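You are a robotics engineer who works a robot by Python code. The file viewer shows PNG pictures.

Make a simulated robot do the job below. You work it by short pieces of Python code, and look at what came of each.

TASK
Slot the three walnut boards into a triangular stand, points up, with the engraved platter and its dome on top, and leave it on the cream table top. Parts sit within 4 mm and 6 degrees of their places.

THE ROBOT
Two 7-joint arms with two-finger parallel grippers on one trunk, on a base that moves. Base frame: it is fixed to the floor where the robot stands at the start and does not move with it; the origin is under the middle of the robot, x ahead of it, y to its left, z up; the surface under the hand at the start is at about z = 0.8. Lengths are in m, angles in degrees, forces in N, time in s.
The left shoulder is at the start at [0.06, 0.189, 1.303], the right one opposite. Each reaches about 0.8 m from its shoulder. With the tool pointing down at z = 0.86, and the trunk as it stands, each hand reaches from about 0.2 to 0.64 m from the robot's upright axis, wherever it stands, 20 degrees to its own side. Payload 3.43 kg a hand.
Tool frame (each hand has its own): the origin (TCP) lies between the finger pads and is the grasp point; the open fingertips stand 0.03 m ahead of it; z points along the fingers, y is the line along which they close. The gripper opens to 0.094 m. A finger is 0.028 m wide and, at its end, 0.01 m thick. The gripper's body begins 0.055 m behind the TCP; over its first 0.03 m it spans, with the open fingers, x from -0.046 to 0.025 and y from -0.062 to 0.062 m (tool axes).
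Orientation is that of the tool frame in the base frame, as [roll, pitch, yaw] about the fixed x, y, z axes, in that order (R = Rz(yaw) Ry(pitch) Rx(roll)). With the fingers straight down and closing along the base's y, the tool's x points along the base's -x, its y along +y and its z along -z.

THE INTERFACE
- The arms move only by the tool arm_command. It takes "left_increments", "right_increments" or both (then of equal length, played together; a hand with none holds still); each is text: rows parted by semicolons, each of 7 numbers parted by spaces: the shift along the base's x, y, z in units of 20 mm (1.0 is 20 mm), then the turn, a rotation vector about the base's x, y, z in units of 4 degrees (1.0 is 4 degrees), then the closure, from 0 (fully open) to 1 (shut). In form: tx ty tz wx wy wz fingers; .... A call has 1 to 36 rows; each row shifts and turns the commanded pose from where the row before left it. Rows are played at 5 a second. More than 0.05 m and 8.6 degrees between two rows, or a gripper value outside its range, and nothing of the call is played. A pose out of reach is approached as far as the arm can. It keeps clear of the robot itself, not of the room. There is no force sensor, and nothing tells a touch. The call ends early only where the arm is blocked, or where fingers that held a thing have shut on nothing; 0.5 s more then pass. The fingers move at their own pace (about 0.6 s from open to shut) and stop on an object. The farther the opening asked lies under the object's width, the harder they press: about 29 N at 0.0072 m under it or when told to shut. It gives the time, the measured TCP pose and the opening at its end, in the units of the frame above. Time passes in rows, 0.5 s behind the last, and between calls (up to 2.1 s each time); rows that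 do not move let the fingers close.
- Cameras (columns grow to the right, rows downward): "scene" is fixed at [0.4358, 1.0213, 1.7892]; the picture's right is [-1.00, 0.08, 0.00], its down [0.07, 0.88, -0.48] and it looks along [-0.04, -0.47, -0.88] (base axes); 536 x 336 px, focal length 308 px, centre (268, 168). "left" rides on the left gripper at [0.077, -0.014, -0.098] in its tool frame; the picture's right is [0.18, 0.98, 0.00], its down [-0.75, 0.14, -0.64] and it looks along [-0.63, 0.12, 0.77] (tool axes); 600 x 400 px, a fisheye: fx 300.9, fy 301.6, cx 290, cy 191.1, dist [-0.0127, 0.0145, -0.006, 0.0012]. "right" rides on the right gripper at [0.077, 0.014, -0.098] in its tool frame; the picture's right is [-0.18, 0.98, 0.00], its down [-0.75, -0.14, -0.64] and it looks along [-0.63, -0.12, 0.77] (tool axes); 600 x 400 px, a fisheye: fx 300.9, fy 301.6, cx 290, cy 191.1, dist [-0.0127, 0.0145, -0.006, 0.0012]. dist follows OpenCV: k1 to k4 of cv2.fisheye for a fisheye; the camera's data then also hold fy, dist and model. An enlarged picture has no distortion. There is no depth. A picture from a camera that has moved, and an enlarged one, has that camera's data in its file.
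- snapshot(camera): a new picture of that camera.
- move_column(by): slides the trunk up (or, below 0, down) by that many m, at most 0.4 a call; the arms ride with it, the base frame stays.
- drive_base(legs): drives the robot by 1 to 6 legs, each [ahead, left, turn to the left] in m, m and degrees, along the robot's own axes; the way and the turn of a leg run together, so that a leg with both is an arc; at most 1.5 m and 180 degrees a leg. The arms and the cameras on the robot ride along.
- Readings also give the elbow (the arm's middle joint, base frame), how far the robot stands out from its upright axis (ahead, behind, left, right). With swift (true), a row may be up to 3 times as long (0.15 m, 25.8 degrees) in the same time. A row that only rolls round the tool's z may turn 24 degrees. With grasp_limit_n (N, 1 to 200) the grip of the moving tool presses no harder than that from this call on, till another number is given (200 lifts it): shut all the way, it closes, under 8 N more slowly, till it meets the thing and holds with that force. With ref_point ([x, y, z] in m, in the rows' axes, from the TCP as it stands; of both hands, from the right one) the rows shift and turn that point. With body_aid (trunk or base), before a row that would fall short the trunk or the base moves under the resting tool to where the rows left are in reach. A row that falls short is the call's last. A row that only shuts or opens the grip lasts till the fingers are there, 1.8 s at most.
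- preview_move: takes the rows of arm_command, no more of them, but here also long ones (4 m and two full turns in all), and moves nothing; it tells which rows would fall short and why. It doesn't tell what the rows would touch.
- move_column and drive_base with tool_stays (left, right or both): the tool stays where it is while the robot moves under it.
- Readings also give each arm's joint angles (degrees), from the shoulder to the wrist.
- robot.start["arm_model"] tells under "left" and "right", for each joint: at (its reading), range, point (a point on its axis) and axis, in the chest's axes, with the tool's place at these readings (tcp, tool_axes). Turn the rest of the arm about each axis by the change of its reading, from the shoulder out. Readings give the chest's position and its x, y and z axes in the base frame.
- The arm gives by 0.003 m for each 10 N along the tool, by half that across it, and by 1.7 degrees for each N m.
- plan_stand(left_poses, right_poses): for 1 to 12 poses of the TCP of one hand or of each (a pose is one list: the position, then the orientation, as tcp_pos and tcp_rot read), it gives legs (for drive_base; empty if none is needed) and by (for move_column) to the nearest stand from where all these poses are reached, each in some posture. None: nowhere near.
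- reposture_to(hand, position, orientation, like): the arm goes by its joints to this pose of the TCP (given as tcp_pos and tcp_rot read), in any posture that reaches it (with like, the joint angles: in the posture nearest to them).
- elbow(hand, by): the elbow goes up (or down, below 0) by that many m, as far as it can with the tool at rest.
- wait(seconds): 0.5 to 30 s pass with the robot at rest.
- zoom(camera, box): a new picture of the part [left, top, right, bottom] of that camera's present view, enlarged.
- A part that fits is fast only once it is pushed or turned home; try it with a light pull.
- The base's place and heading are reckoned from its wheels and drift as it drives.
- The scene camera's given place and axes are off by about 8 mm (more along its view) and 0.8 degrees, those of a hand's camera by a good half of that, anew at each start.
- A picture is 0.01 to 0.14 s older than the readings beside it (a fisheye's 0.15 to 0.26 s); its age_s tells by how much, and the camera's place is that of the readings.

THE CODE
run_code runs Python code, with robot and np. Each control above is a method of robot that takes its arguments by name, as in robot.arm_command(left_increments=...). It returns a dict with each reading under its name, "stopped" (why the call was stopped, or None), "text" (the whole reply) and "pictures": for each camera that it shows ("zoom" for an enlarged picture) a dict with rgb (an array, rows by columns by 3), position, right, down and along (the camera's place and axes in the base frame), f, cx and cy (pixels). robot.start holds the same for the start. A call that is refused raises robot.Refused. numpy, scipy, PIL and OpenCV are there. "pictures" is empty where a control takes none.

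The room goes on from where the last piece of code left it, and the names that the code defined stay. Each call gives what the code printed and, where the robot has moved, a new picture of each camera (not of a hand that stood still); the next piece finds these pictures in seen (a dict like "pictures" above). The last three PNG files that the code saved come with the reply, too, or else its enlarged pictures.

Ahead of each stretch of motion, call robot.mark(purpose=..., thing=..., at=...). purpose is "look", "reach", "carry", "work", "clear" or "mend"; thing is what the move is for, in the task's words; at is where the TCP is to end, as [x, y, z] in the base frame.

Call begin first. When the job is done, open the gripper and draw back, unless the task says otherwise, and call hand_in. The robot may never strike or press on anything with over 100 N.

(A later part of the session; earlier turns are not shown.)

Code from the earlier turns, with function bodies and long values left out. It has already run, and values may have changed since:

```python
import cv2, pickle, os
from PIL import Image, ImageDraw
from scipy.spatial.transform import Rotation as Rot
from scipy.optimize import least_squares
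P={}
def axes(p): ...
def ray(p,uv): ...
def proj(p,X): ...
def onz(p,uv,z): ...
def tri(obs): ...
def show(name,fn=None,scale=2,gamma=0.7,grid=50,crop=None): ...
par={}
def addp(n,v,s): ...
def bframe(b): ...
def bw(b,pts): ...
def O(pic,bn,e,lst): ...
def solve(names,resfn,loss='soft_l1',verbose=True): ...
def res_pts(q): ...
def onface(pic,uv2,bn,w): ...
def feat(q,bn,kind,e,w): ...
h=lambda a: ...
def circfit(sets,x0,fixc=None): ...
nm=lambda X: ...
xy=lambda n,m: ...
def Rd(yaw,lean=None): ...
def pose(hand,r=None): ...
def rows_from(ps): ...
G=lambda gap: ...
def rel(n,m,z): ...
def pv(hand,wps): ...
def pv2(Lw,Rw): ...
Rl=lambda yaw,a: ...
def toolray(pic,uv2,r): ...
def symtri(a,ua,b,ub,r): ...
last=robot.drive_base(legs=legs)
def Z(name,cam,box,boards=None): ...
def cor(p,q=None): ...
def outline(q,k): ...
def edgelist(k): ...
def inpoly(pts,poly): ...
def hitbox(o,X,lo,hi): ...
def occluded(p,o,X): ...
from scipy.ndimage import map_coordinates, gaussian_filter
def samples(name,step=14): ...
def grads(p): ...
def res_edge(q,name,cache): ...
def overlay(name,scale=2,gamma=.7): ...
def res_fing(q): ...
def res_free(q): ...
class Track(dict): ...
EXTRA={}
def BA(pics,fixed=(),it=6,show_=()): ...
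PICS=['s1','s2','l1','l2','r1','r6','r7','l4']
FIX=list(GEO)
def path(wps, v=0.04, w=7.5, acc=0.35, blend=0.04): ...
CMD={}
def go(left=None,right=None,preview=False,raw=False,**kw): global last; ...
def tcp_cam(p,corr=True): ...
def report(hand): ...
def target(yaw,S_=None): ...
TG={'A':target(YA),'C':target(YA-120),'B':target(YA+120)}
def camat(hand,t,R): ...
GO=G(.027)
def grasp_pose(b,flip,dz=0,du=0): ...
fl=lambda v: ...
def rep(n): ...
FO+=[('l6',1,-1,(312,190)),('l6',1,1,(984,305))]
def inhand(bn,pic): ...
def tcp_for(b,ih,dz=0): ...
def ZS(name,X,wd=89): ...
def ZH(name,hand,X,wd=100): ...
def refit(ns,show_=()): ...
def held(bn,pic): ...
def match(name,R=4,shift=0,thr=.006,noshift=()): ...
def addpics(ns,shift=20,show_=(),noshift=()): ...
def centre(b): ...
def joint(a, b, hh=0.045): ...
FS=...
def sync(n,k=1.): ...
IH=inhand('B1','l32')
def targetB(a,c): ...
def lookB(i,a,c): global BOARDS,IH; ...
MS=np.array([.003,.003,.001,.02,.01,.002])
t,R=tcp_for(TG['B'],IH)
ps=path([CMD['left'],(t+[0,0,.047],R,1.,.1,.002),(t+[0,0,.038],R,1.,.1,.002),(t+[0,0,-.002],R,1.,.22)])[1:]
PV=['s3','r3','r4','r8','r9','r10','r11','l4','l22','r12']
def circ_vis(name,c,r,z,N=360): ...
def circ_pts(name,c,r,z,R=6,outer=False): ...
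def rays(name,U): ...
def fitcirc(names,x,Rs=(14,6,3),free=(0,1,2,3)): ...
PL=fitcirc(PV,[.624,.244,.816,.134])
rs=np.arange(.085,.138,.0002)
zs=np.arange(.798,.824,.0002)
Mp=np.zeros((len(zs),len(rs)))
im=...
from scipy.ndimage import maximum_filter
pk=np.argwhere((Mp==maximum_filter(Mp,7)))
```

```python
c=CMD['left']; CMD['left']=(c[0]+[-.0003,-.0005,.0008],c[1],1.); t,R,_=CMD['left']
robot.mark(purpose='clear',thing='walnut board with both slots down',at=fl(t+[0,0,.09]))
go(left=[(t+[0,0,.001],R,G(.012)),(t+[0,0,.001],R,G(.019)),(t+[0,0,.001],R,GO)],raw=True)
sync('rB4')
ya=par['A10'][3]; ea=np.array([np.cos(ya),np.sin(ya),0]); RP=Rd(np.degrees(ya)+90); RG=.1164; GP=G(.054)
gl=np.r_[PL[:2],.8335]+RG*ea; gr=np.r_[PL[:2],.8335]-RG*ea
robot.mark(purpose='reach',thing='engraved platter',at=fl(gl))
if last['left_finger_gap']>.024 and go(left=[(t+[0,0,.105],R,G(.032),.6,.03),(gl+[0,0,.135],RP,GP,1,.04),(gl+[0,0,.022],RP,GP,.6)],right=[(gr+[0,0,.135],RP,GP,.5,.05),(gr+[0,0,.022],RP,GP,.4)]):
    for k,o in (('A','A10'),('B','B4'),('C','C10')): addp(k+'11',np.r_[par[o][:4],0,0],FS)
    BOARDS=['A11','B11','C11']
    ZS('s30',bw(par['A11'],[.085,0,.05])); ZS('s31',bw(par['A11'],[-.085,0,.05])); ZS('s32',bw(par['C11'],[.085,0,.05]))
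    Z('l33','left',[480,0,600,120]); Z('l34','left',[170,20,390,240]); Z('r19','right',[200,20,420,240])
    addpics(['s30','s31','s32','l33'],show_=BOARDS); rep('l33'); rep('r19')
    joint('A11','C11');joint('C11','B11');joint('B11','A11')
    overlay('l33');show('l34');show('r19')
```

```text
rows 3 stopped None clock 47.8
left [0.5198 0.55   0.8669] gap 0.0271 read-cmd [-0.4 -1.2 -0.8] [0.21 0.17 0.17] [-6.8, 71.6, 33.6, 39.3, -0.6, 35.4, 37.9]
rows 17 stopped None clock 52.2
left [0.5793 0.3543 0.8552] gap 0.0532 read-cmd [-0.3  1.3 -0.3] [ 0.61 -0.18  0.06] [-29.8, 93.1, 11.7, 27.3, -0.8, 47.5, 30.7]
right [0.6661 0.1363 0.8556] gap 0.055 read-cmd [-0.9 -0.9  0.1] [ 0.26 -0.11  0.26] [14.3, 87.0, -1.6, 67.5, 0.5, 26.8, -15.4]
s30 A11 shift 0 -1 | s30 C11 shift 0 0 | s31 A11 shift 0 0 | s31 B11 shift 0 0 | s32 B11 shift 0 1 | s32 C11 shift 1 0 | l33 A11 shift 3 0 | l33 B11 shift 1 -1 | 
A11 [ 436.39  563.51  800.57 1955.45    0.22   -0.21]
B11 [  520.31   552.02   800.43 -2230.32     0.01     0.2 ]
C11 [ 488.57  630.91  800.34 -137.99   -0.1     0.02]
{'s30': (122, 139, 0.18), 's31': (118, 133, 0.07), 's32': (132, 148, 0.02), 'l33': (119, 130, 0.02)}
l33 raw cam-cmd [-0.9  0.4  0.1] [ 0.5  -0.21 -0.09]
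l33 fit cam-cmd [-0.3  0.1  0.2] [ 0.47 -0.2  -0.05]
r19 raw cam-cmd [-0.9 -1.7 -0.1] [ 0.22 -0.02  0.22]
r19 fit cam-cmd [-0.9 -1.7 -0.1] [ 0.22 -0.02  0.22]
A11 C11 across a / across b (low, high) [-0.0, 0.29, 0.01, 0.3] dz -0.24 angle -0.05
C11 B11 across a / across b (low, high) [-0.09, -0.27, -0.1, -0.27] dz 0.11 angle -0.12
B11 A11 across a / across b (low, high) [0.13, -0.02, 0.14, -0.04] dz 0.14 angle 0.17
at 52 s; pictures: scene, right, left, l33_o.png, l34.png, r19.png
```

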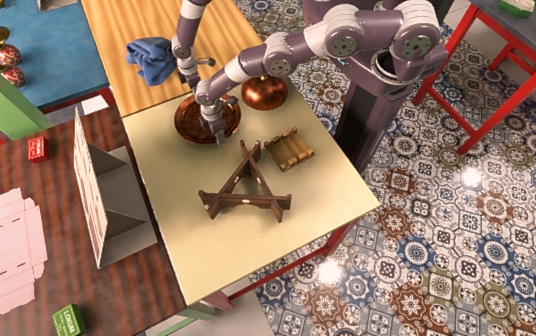

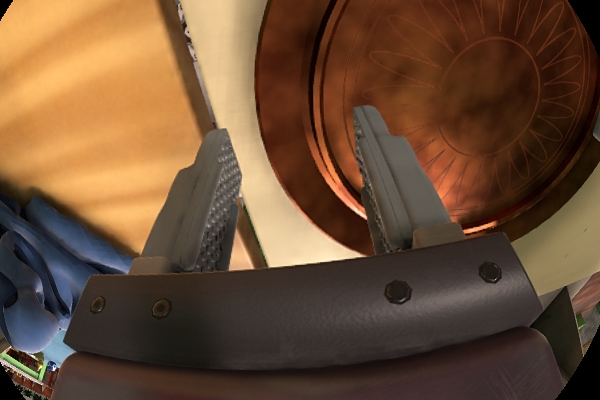

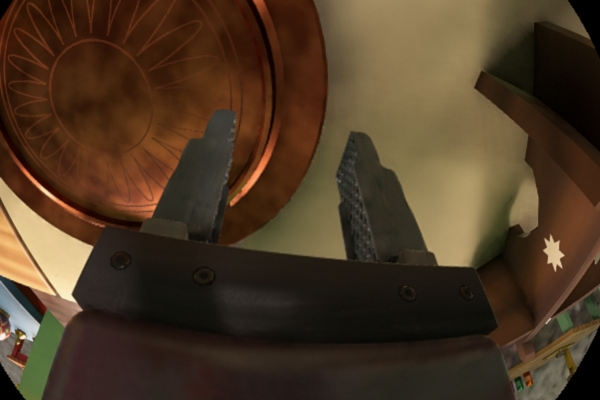

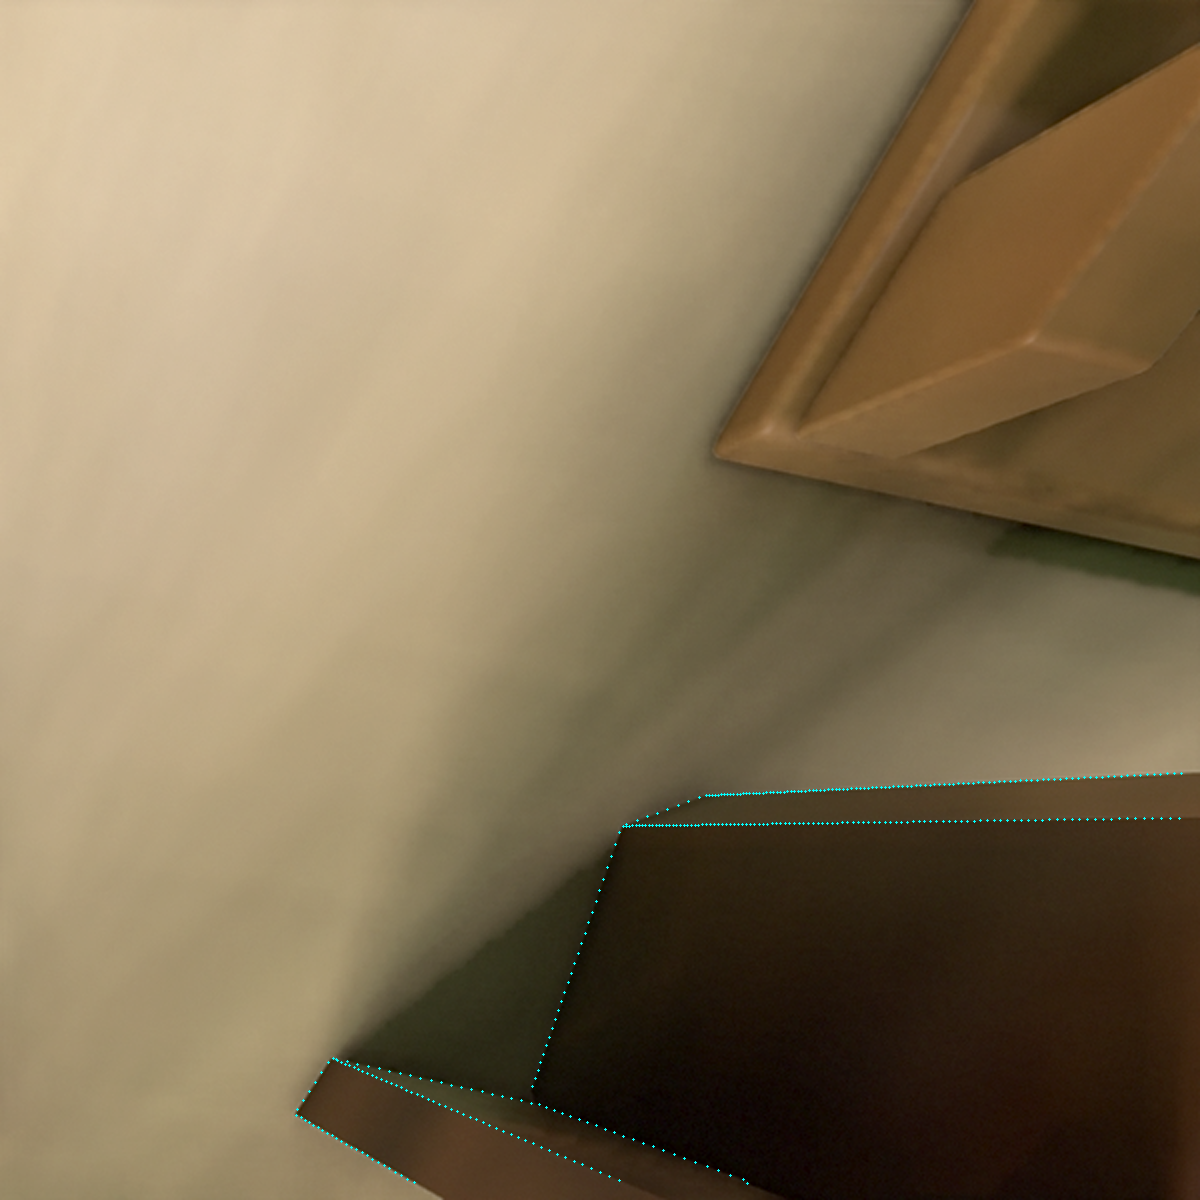

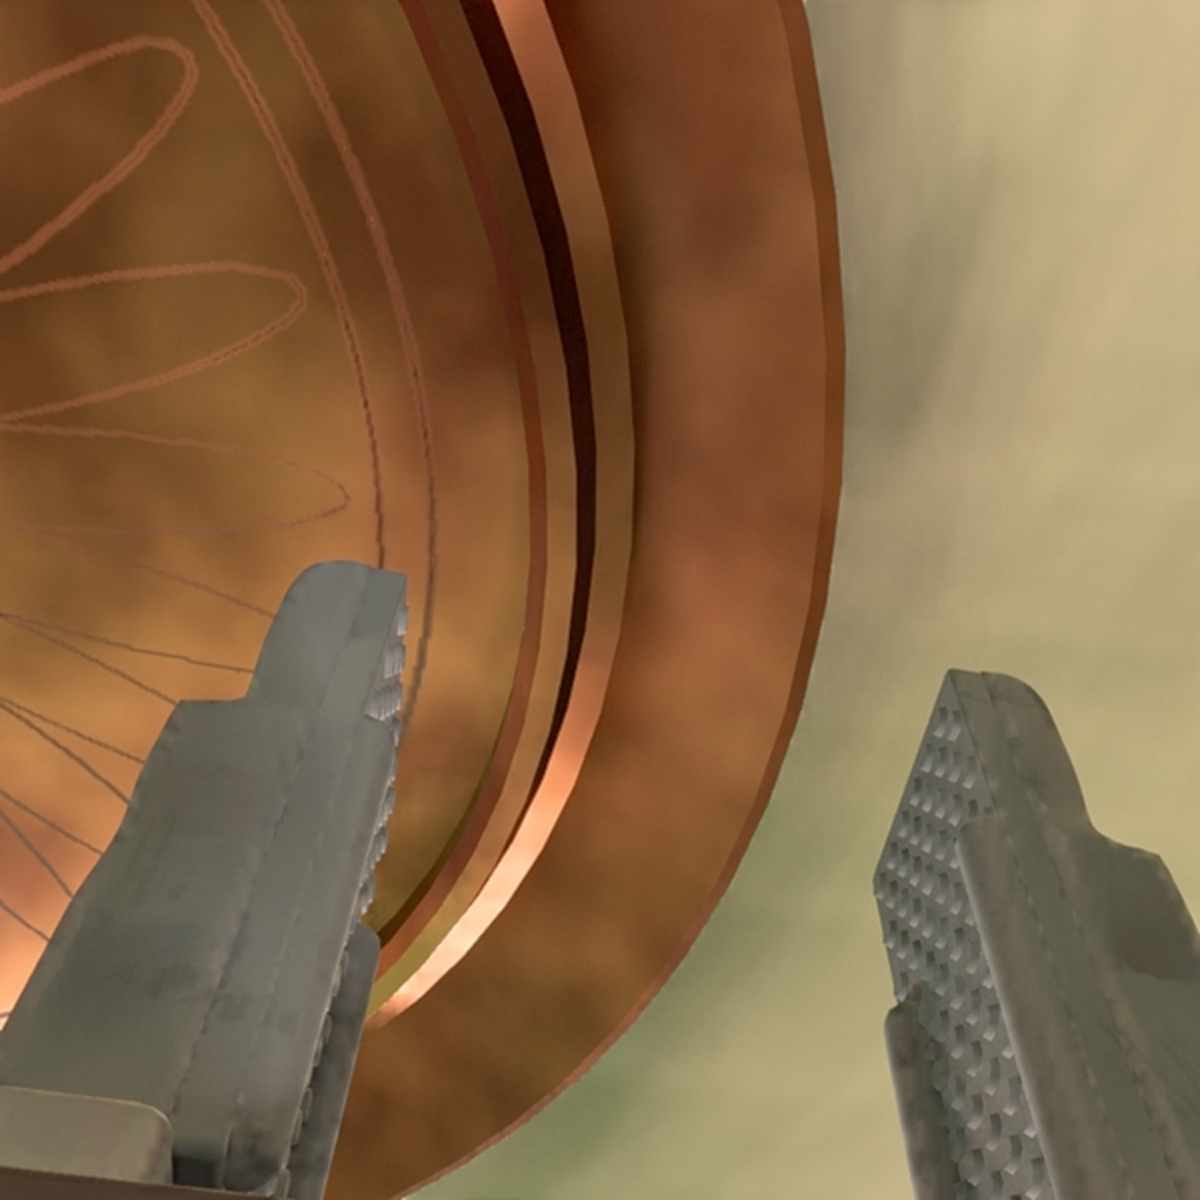

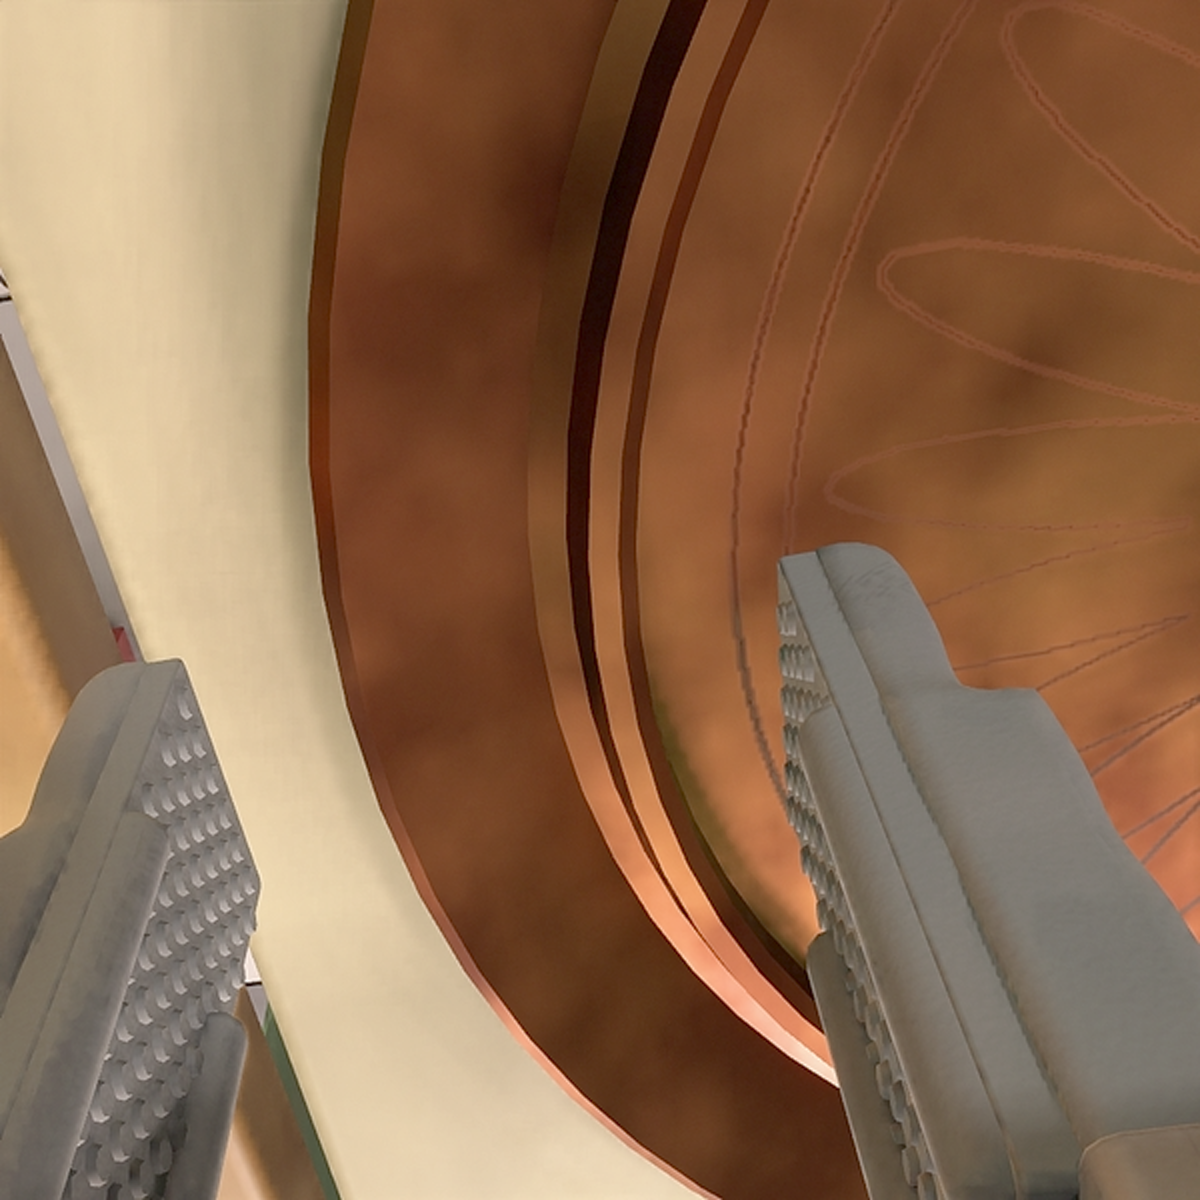

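```python
Z('l35','left',[0,20,200,220]); Z('r20','right',[400,30,600,230])
CIR={'c_out':(.133,.0138),'c_top':(.1314,.0162),'c_in':(.1008,.0076),'c_ring':(.106,.0102)}
for k,v in CIR.items(): addp(k,v,.001 if k!='c_out' else np.array([.001,.00001]))
addp('P0',[*PL[:2],.8002,0,0],np.array([.01,.01,.01,.0005,.0005]))
def pframe(b): return b[:3],Rot.from_rotvec([b[3],b[4],0]).as_matrix()
def cpts(b,cz,a):
    o,R=pframe(b); return o+np.c_[cz[0]*np.cos(a),cz[0]*np.sin(a),np.full(len(a),cz[1])]@R.T
CM={}
def cmatch(name,pn,R=4,circles=None):
    p=P[name]; cc=cor(p); gx,gy=grads(p); Hh,W=gx.shape[:2]; out=[]
    for k in circles or CIR:
        a=np.linspace(0,2*np.pi,180,endpoint=False); X=cpts(par[pn],par[k],a); U=proj(cc,X)
        ok=(U[:,0]>8)&(U[:,0]<W-8)&(U[:,1]>8)&(U[:,1]<Hh-8)&((X-cc['position'])@cc['along']>0)&~occluded(p,cc['position'],X); a=a[ok];U=U[ok]
        if len(a)<3: continue
        T=proj(cc,cpts(par[pn],par[k],a+1e-3))-U; T/=np.linalg.norm(T,axis=1)[:,None]; N=np.c_[-T[:,1],T[:,0]]
        ds=np.arange(-R,R+.01,.25); Q=U[:,None]+N[:,None]*ds[None,:,None]-.5
        g=np.linalg.norm(np.stack([map_coordinates(gx[...,c],[Q[...,1],Q[...,0]],order=1,mode='nearest')*N[:,:1]+map_coordinates(gy[...,c],[Q[...,1],Q[...,0]],order=1,mode='nearest')*N[:,1:] for c in range(3)],-1),axis=-1)
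        j=g.argmax(1); ok=(j>0)&(j<len(ds)-1)&(g.max(1)>.008); out.append((k,a[ok],(U+N*ds[j][:,None])[ok],N[ok]))
    CM[name,pn]=out
    def f(q):
        c=cor(P[name],q); r=np.concatenate([((proj(c,cpts(q[pn],q[k],a))-U)*N).sum(1) for k,a,U,N in CM[name,pn] if len(a)])/1.2
        return r/(1+r*r)**.3
    if sum(len(o[1]) for o in out)>3: EXTRA[name,pn]=f
def coverlay(name,pn,circles=None,scale=2):
    p=P[name]; cc=cor(p); im=((p['rgb']/255.)**.7*255).astype(np.uint8); im=cv2.resize(im,None,fx=scale,fy=scale,interpolation=cv2.INTER_CUBIC)
    for k in circles or CIR:
        X=cpts(par[pn],par[k],np.linspace(0,2*np.pi,240)); ok=((X-cc['position'])@cc['along']>0.01)&~occluded(p,cc['position'],X)
        for u in proj(cc,X[ok]): cv2.circle(im,(int(u[0]*scale),int(u[1]*scale)),1,(0,255,255),-1)
    Image.fromarray(im).save(name+'_o.png')
FO+=[('r19',1,-1,(181,660)),('r19',-1,-1,(260,878)),('r19',1,1,(779,559)),('l34',1,-1,(405,574)),('l34',1,1,(949,670)),('l34',-1,1,(875,877))]
PV=['s3','r3','r8','r10','r11','l22','l34','l35','r19','r20']
for n in PV: cmatch(n,'P0',16 if n in ('r19','r20','l34','l35') else 5,['c_out'])
BA(PICS,fixed=FIX)
for it in range(2):
    for n in PV: cmatch(n,'P0',3.5)
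    BA(PICS,fixed=FIX,it=3)
for n in list(CIR)+['P0','zt','f_tip','cam_left','cam_right']: print(n,np.round(par[n]*1000,2))
rep('l34');rep('r19')
for n in ('l34','r19'):
    t,R=tcp_cam(P[n]); print(n,R.inv().apply(par['P0'][:3]-t)*1000)
coverlay('r19','P0');coverlay('l35','P0');coverlay('r20','P0')
```

```text
c_out [132.52  13.8 ]
c_top [131.51  15.94]
c_in [100.73   7.64]
c_ring [105.77   9.78]
P0 [622.9  245.1  801.24  -0.28  -0.34]
zt [800.94]
f_tip [13.65  0.88 28.85]
cam_left [-0.37  1.09  2.52  4.34  3.37  1.69]
cam_right [-1.09  1.1  11.75  9.3  -3.86 -7.61]
l34 raw cam-cmd [-0.9  0.4  0.1] [ 0.5  -0.21 -0.09]
l34 fit cam-cmd [-0.1 -0.3 -0.8] [ 0.51 -0.25  0.03]
r19 raw cam-cmd [-0.9 -1.7 -0.1] [ 0.22 -0.02  0.22]
r19 fit cam-cmd [-0.9 -0.5 -0.8] [ 0.25 -0.07  0.23]
l34 [   0.6215 -116.3638   52.692 ]
r19 [ -0.9983 116.4766  53.8925]
at 52 s; pictures: r19_o.png, l35_o.png, r20_o.png
```

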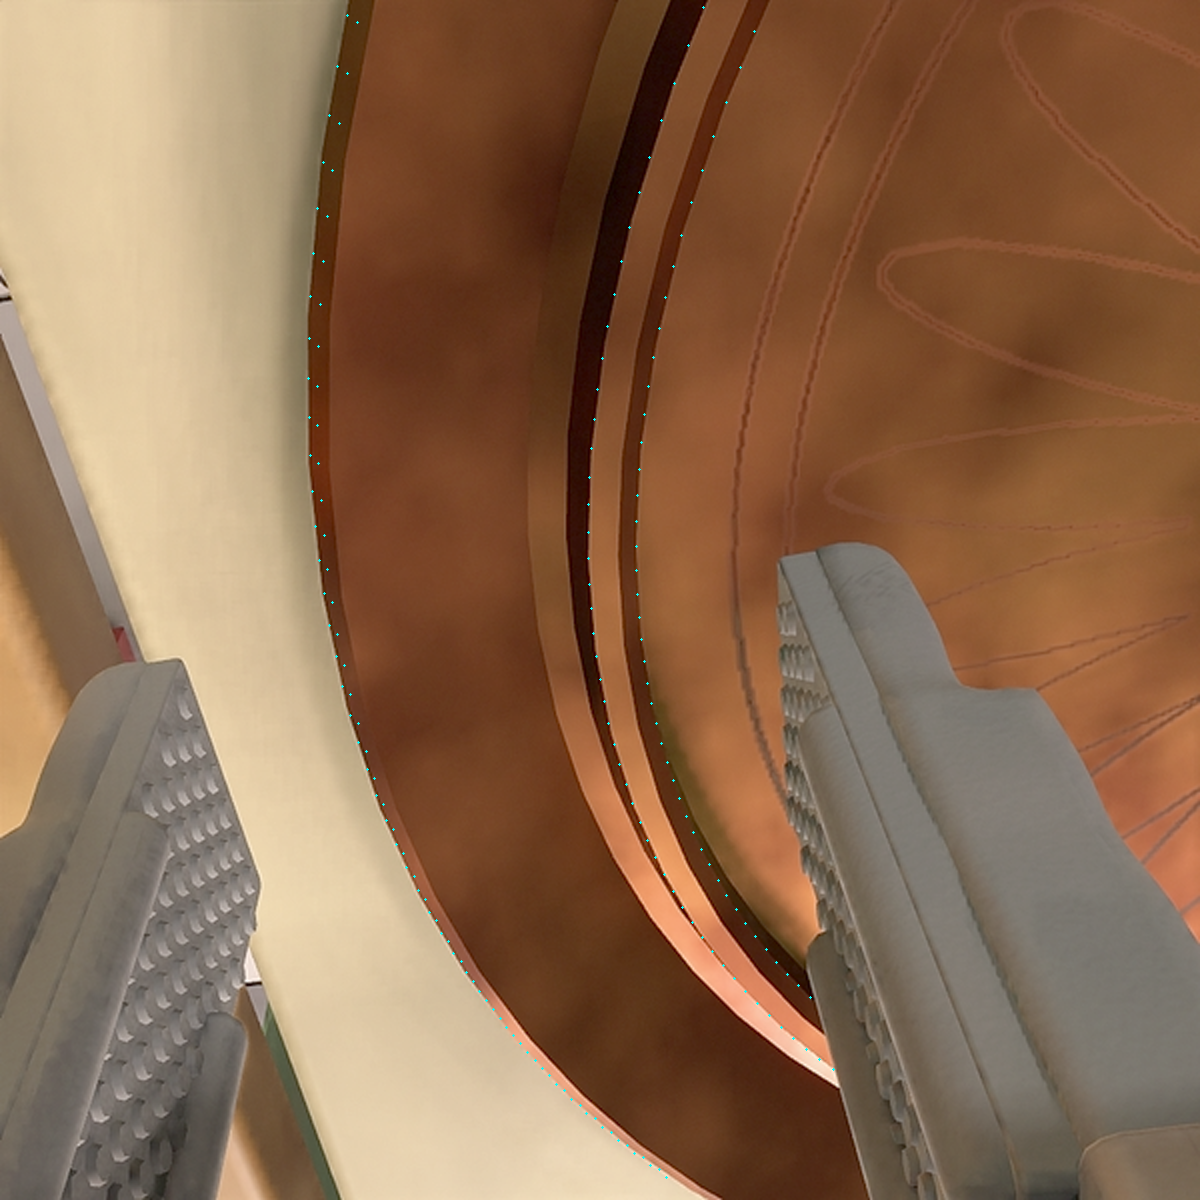

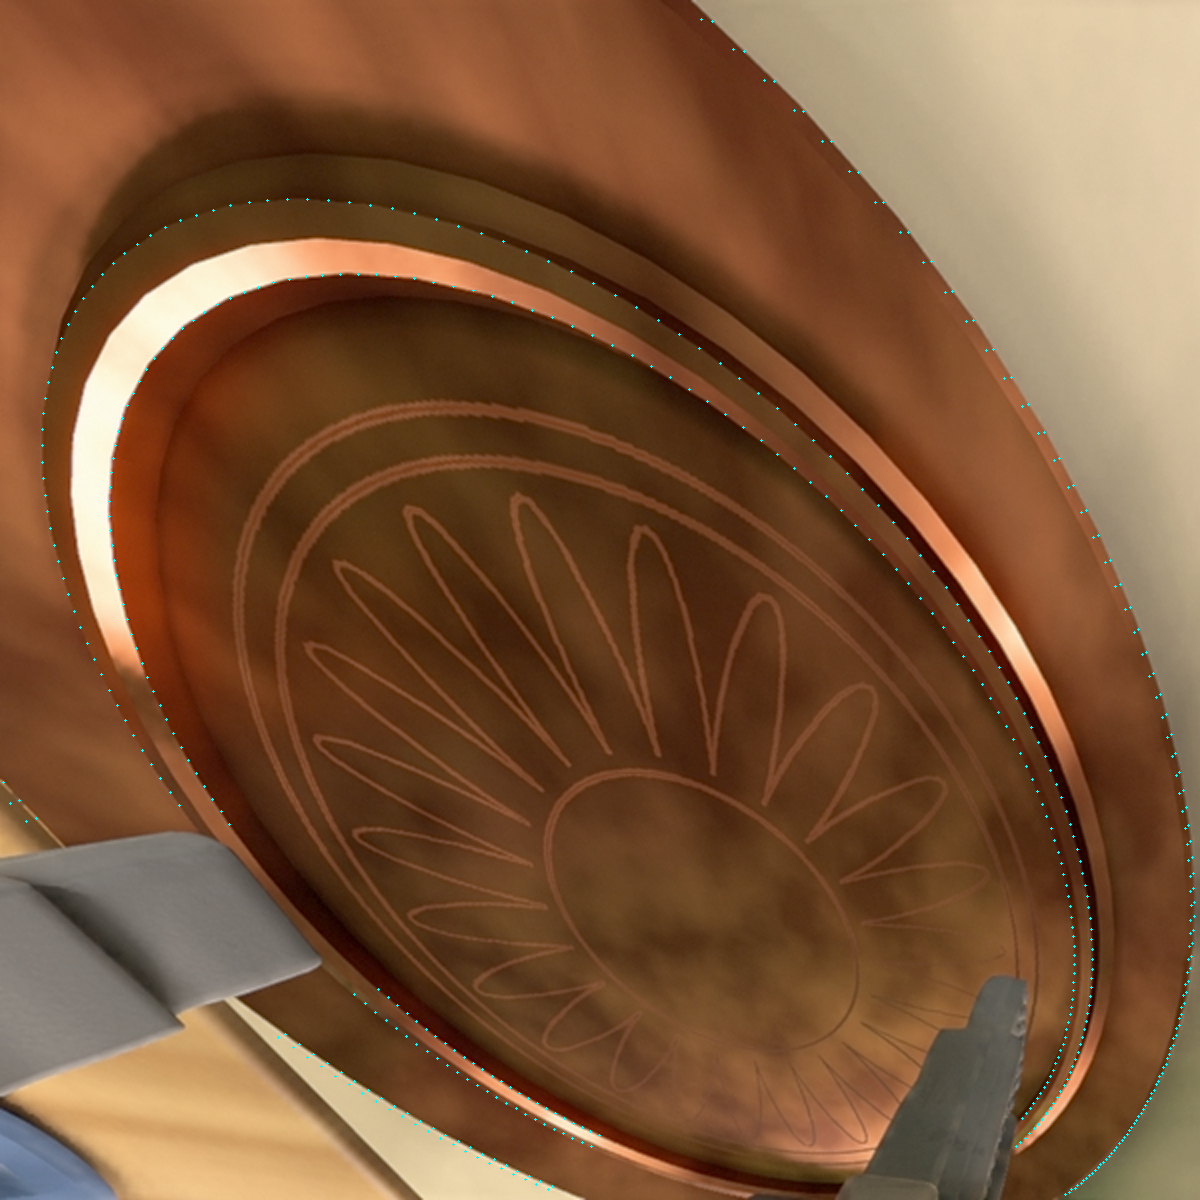

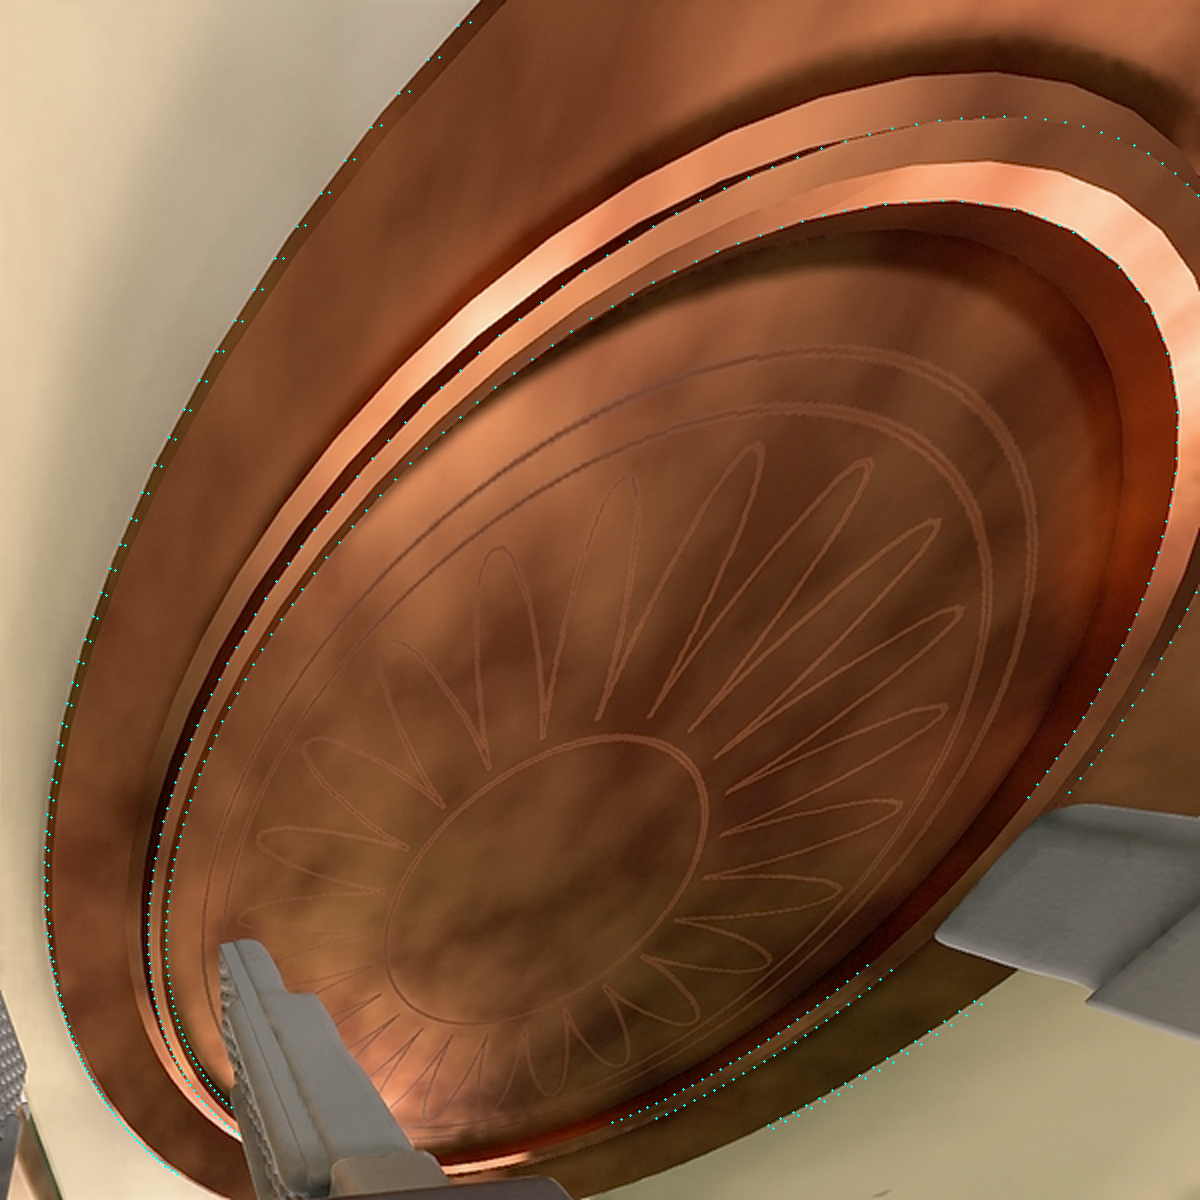

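```python
for n,uv in (('l35',(160,550)),('r20',(1122,480))):
    zz=np.arange(.795,.812,.0001); e=[abs(np.linalg.norm(onz(cor(P[n]),h(uv),z)[:2]-par['P0'][:2])-.10075) for z in zz]; zf=zz[np.argmin(e)]; print(n,zf)
zf=par['P0'][2]+.003
sync('l34',.7); sync('r19',.7)
RG=.1162; zg=zf+.0294
gl=np.r_[par['P0'][:2],zg]+RG*ea; gr=np.r_[par['P0'][:2],zg]-RG*ea
robot.mark(purpose='reach',thing='engraved platter',at=fl(gl))
def lin(hand,t,R,fs,g):
    c=CMD[hand]; return [(c[0]+f*(t-c[0]),Rot.from_rotvec(f*(R*c[1].inv()).as_rotvec())*c[1],g) for f in fs]
fs=[.3,.7,.92,1]
ok=go(left=lin('left',gl,RP,fs,G(.046))+[(gl,RP,G(.038)),(gl,RP,1.)],right=lin('right',gr,RP,fs,G(.046))+[(gr,RP,G(.038)),(gr,RP,1.)],raw=True)
def lookP(i,init,extra=(),R0=14):
    pn='P%d'%i; addp(pn,init,np.array([.01,.01,.01,.05,.05])); ns=['lP%da'%i,'lP%db'%i,'rP%da'%i,'rP%db'%i,'sP%d'%i]
    Z(ns[0],'left',[170,20,390,240]); Z(ns[1],'left',[0,20,200,220]); Z(ns[2],'right',[200,20,420,240]); Z(ns[3],'right',[400,30,600,230]); ZS(ns[4],par[pn][:3]+[0,0,.01],130)
    for n in ns: cmatch(n,pn,R0,['c_out'])
    BA(PICS,fixed=FIX)
    for R_ in (5,3.5):
        for n in ns: cmatch(n,pn,R_)
        BA(PICS,fixed=FIX,it=3)
    print(pn,np.round(par[pn]*1000,2))
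    for n in ns[0],ns[2]:
        rep(n); t,R=tcp_cam(P[n]); d=t-par[pn][:3]; print(n,'TCP in platter',np.round([d@ea*1000,d@np.cross(ea,[0,0,1])*1000,d@pframe(par[pn])[1][:,2]*1000],2))
    return ns
if ok:
    ns=lookP(1,par['P0']); coverlay(ns[0],'P1'); coverlay(ns[1],'P1'); coverlay(ns[3],'P1')
```

```text
l35 0.8026999999999992
r20 0.8027999999999992
rows 6 stopped None clock 55.1
left [0.5781 0.3536 0.8328] gap 0.0325 read-cmd [-1.2  0.8 -0.8] [-0.04  0.09 -0.14] [-29.6, 100.9, 3.9, 26.1, 0.0, 48.9, 29.8]
right [0.6655 0.1373 0.835 ] gap 0.0329 read-cmd [-1.  -0.1  1.4] [ 0.11  0.26 -0.04] [14.2, 89.2, 0.4, 62.4, 0.2, 28.1, -14.8]
P1 [622.09 244.93 802.91   0.33   4.27]
lP1a raw cam-cmd [-0.8  0.5  0.4] [ 0.02  0.03 -0.2 ]
lP1a fit cam-cmd [0.1 0.  0.2] [ 0.02  0.06 -0.2 ]
lP1a TCP in platter [116.02   0.97  30.71]
rP1a raw cam-cmd [ 0.4 -0.   1.3] [0.08 0.24 0.11]
rP1a fit cam-cmd [-0.2  0.   1.3] [0.14 0.3  0.13]
rP1a TCP in platter [-116.25    0.68   32.25]
at 55 s; pictures: scene, right, left, lP1a_o.png, lP1b_o.png, rP1b_o.png
```

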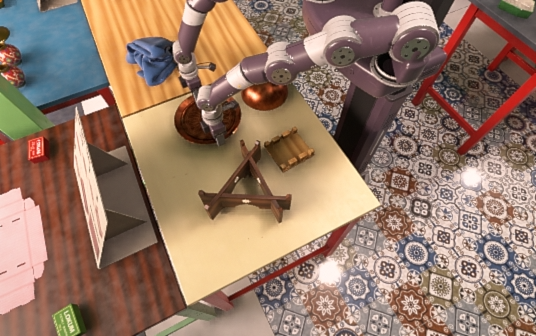

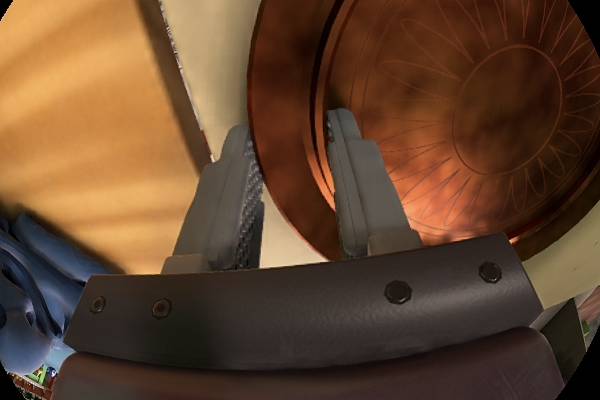

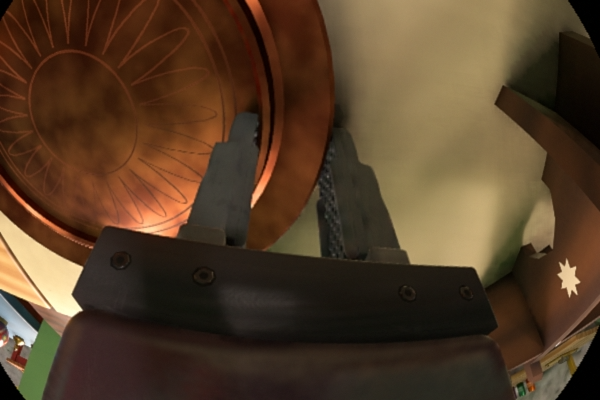

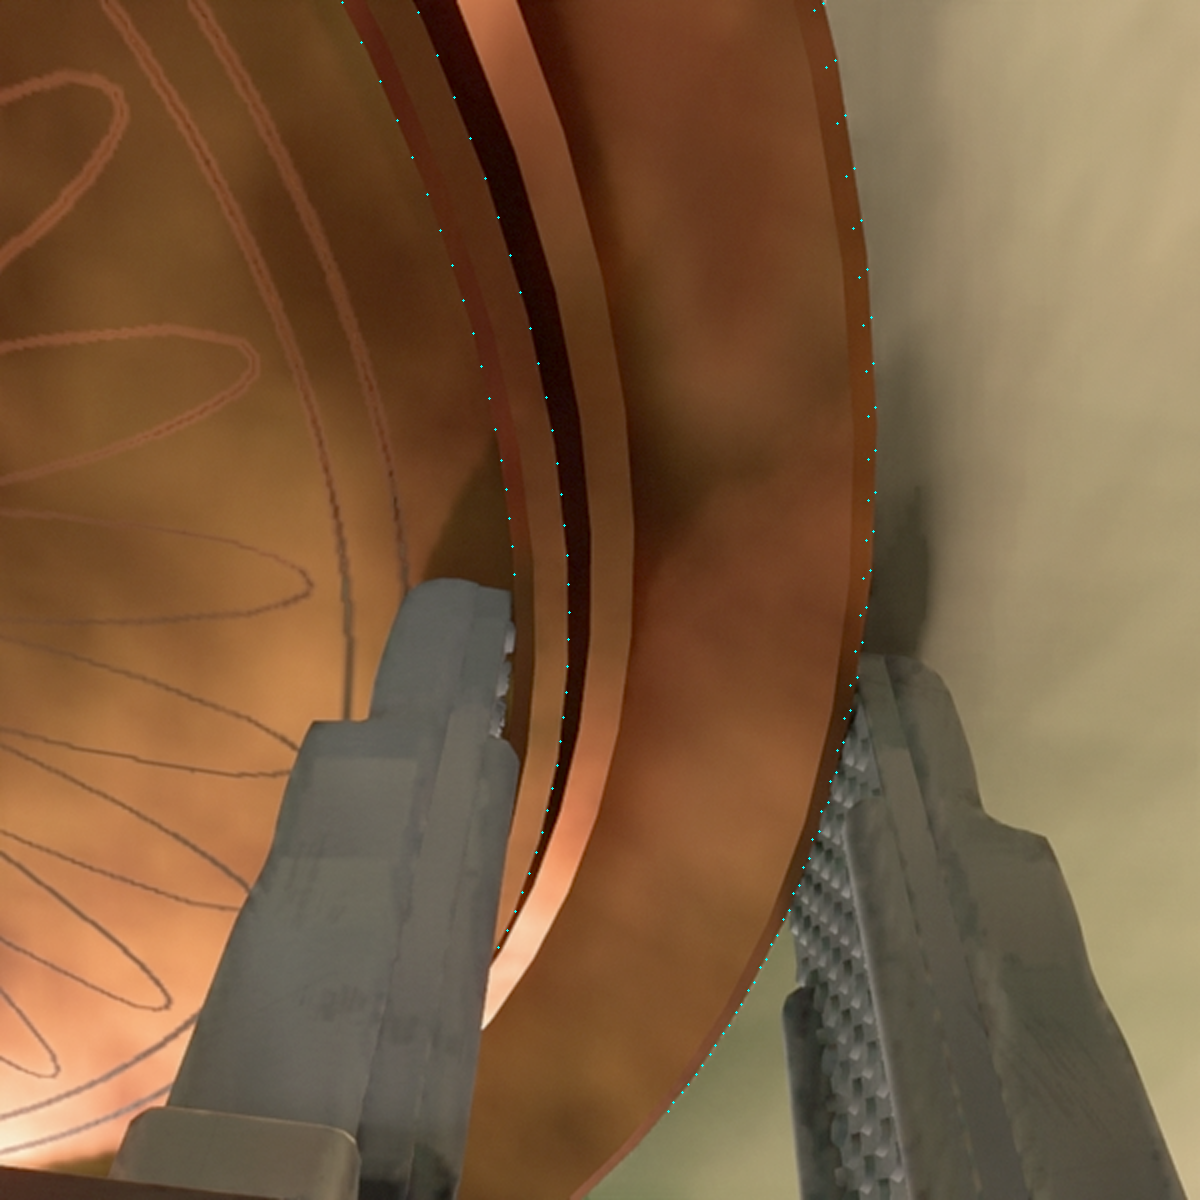

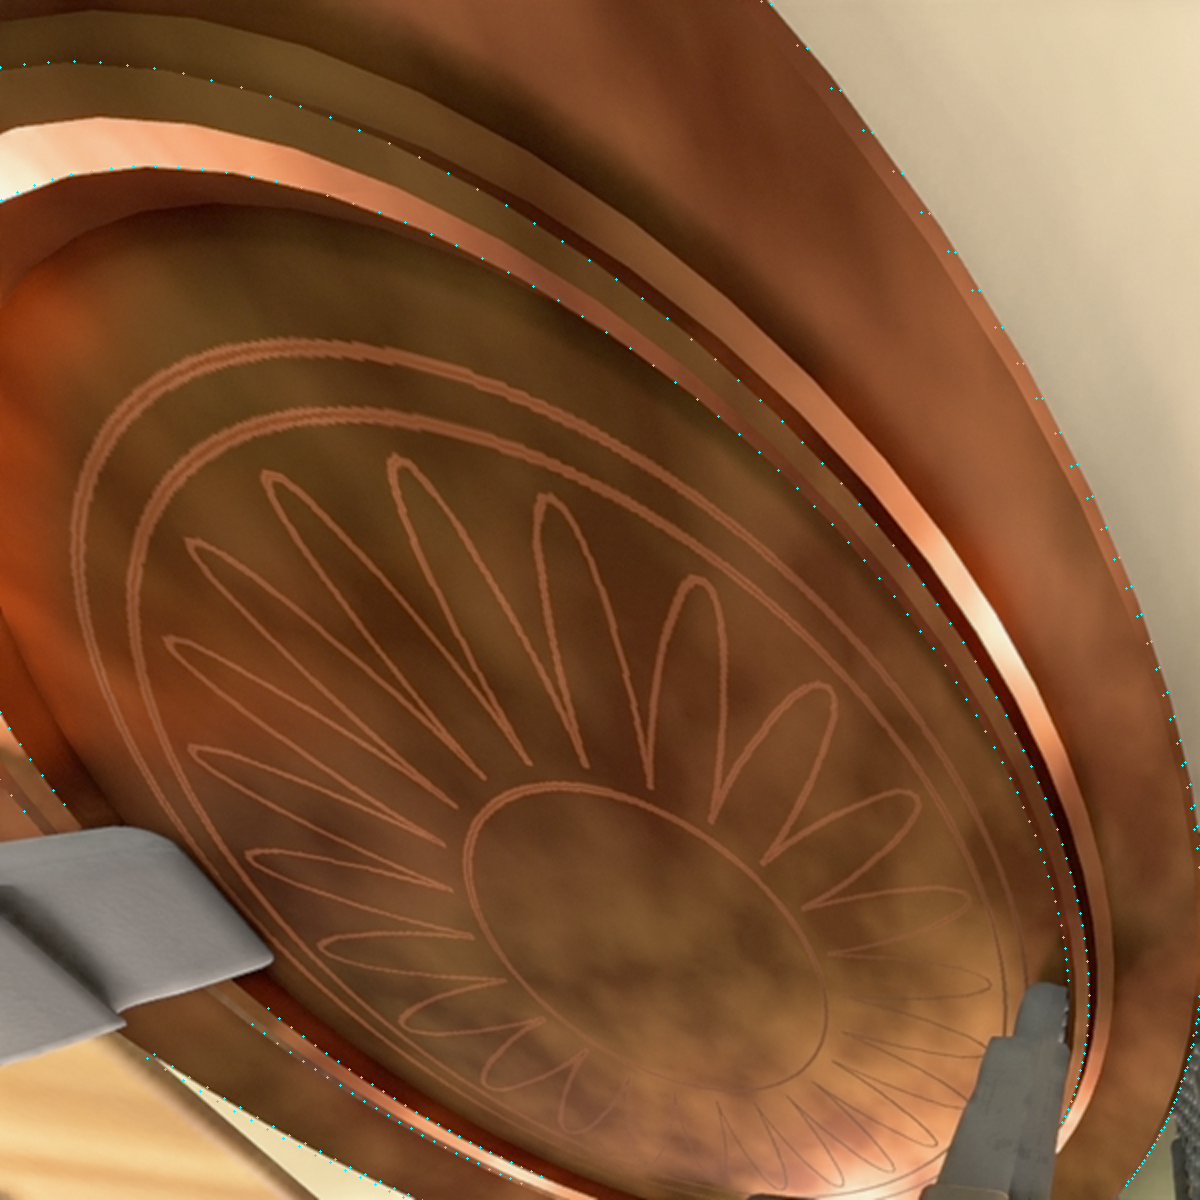

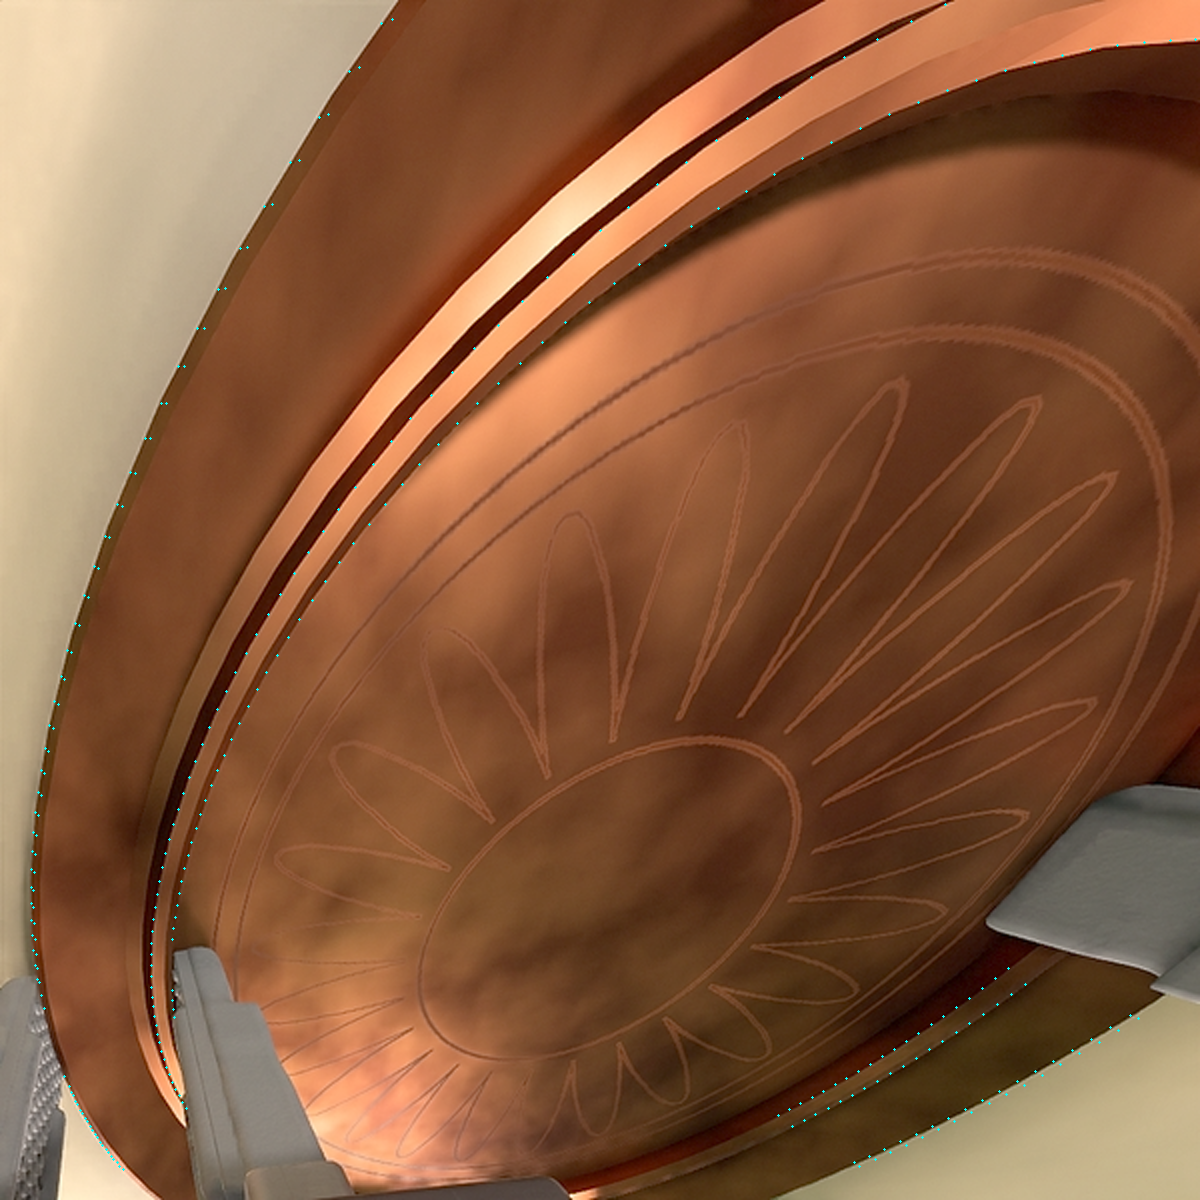

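```python
def both(wps,g=1.,tail=0,**kw):
    I=Rot.identity(); ps=path([(np.zeros(3),I,g)]+[(np.array(w[0],float),I,g,*w[1:]) for w in wps],acc=.2)[1:]; ps+=[ps[-1]]*tail
    return go(raw=True,**{hand:[(CMD[hand][0]+p[0],CMD[hand][1],g) for p in ps] for hand in ('left','right')},**kw)
SC=np.mean([centre(par[b]) for b in BOARDS],0); print(SC,[centre(par[b]) for b in BOARDS])
PT_=np.r_[SC,par['P0'][2]+.090]
robot.mark(purpose='carry',thing='engraved platter',at=fl(CMD['left'][0]+PT_-par['P1'][:3]))
d=PT_-par['P1'][:3]
both([([0,0,.14],.6,.03),([d[0],d[1],.14],.8,.025),(d,.3)],preview=True)
if both([([0,0,.02],.25)]):
    ns=lookP(2,par['P1']+[0,0,.02,0,0]); coverlay(ns[1],'P2')
```

```text
[0.4818 0.5818] [array([0.4819, 0.5815]), array([0.4816, 0.5816]), array([0.4818, 0.5823])]
rows 23 every row is in reach
rows 4 stopped None clock 56.2
left [0.5785 0.3535 0.8514] gap 0.0324 read-cmd [-0.8  0.7 -2.2] [-0.07  0.19 -0.14] [-29.6, 93.0, 8.7, 31.9, 0.1, 46.4, 29.9]
right [0.6665 0.137  0.8529] gap 0.0325 read-cmd [-0.  -0.4 -0.7] [0.39 0.37 0.06] [14.3, 85.3, 1.2, 66.0, 0.8, 27.7, -15.6]
P2 [621.71 244.33 821.35   1.06  15.5 ]
lP2a raw cam-cmd [-1.4  0.7 -2.2] [-0.02  0.27 -0.12]
lP2a fit cam-cmd [-1.3 -0.1 -2.4] [-0.08  0.11 -0.15]
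lP2a TCP in platter [116.87   0.19  29.05]
rP2a raw cam-cmd [ 0.  -1.3 -1.4] [0.32 0.4  0.14]
rP2a fit cam-cmd [-0.6 -0.6 -0.7] [0.4  0.54 0.15]
rP2a TCP in platter [-116.32    0.64   32.41]
at 56 s; pictures: scene, right, left, lP2b_o.png
```

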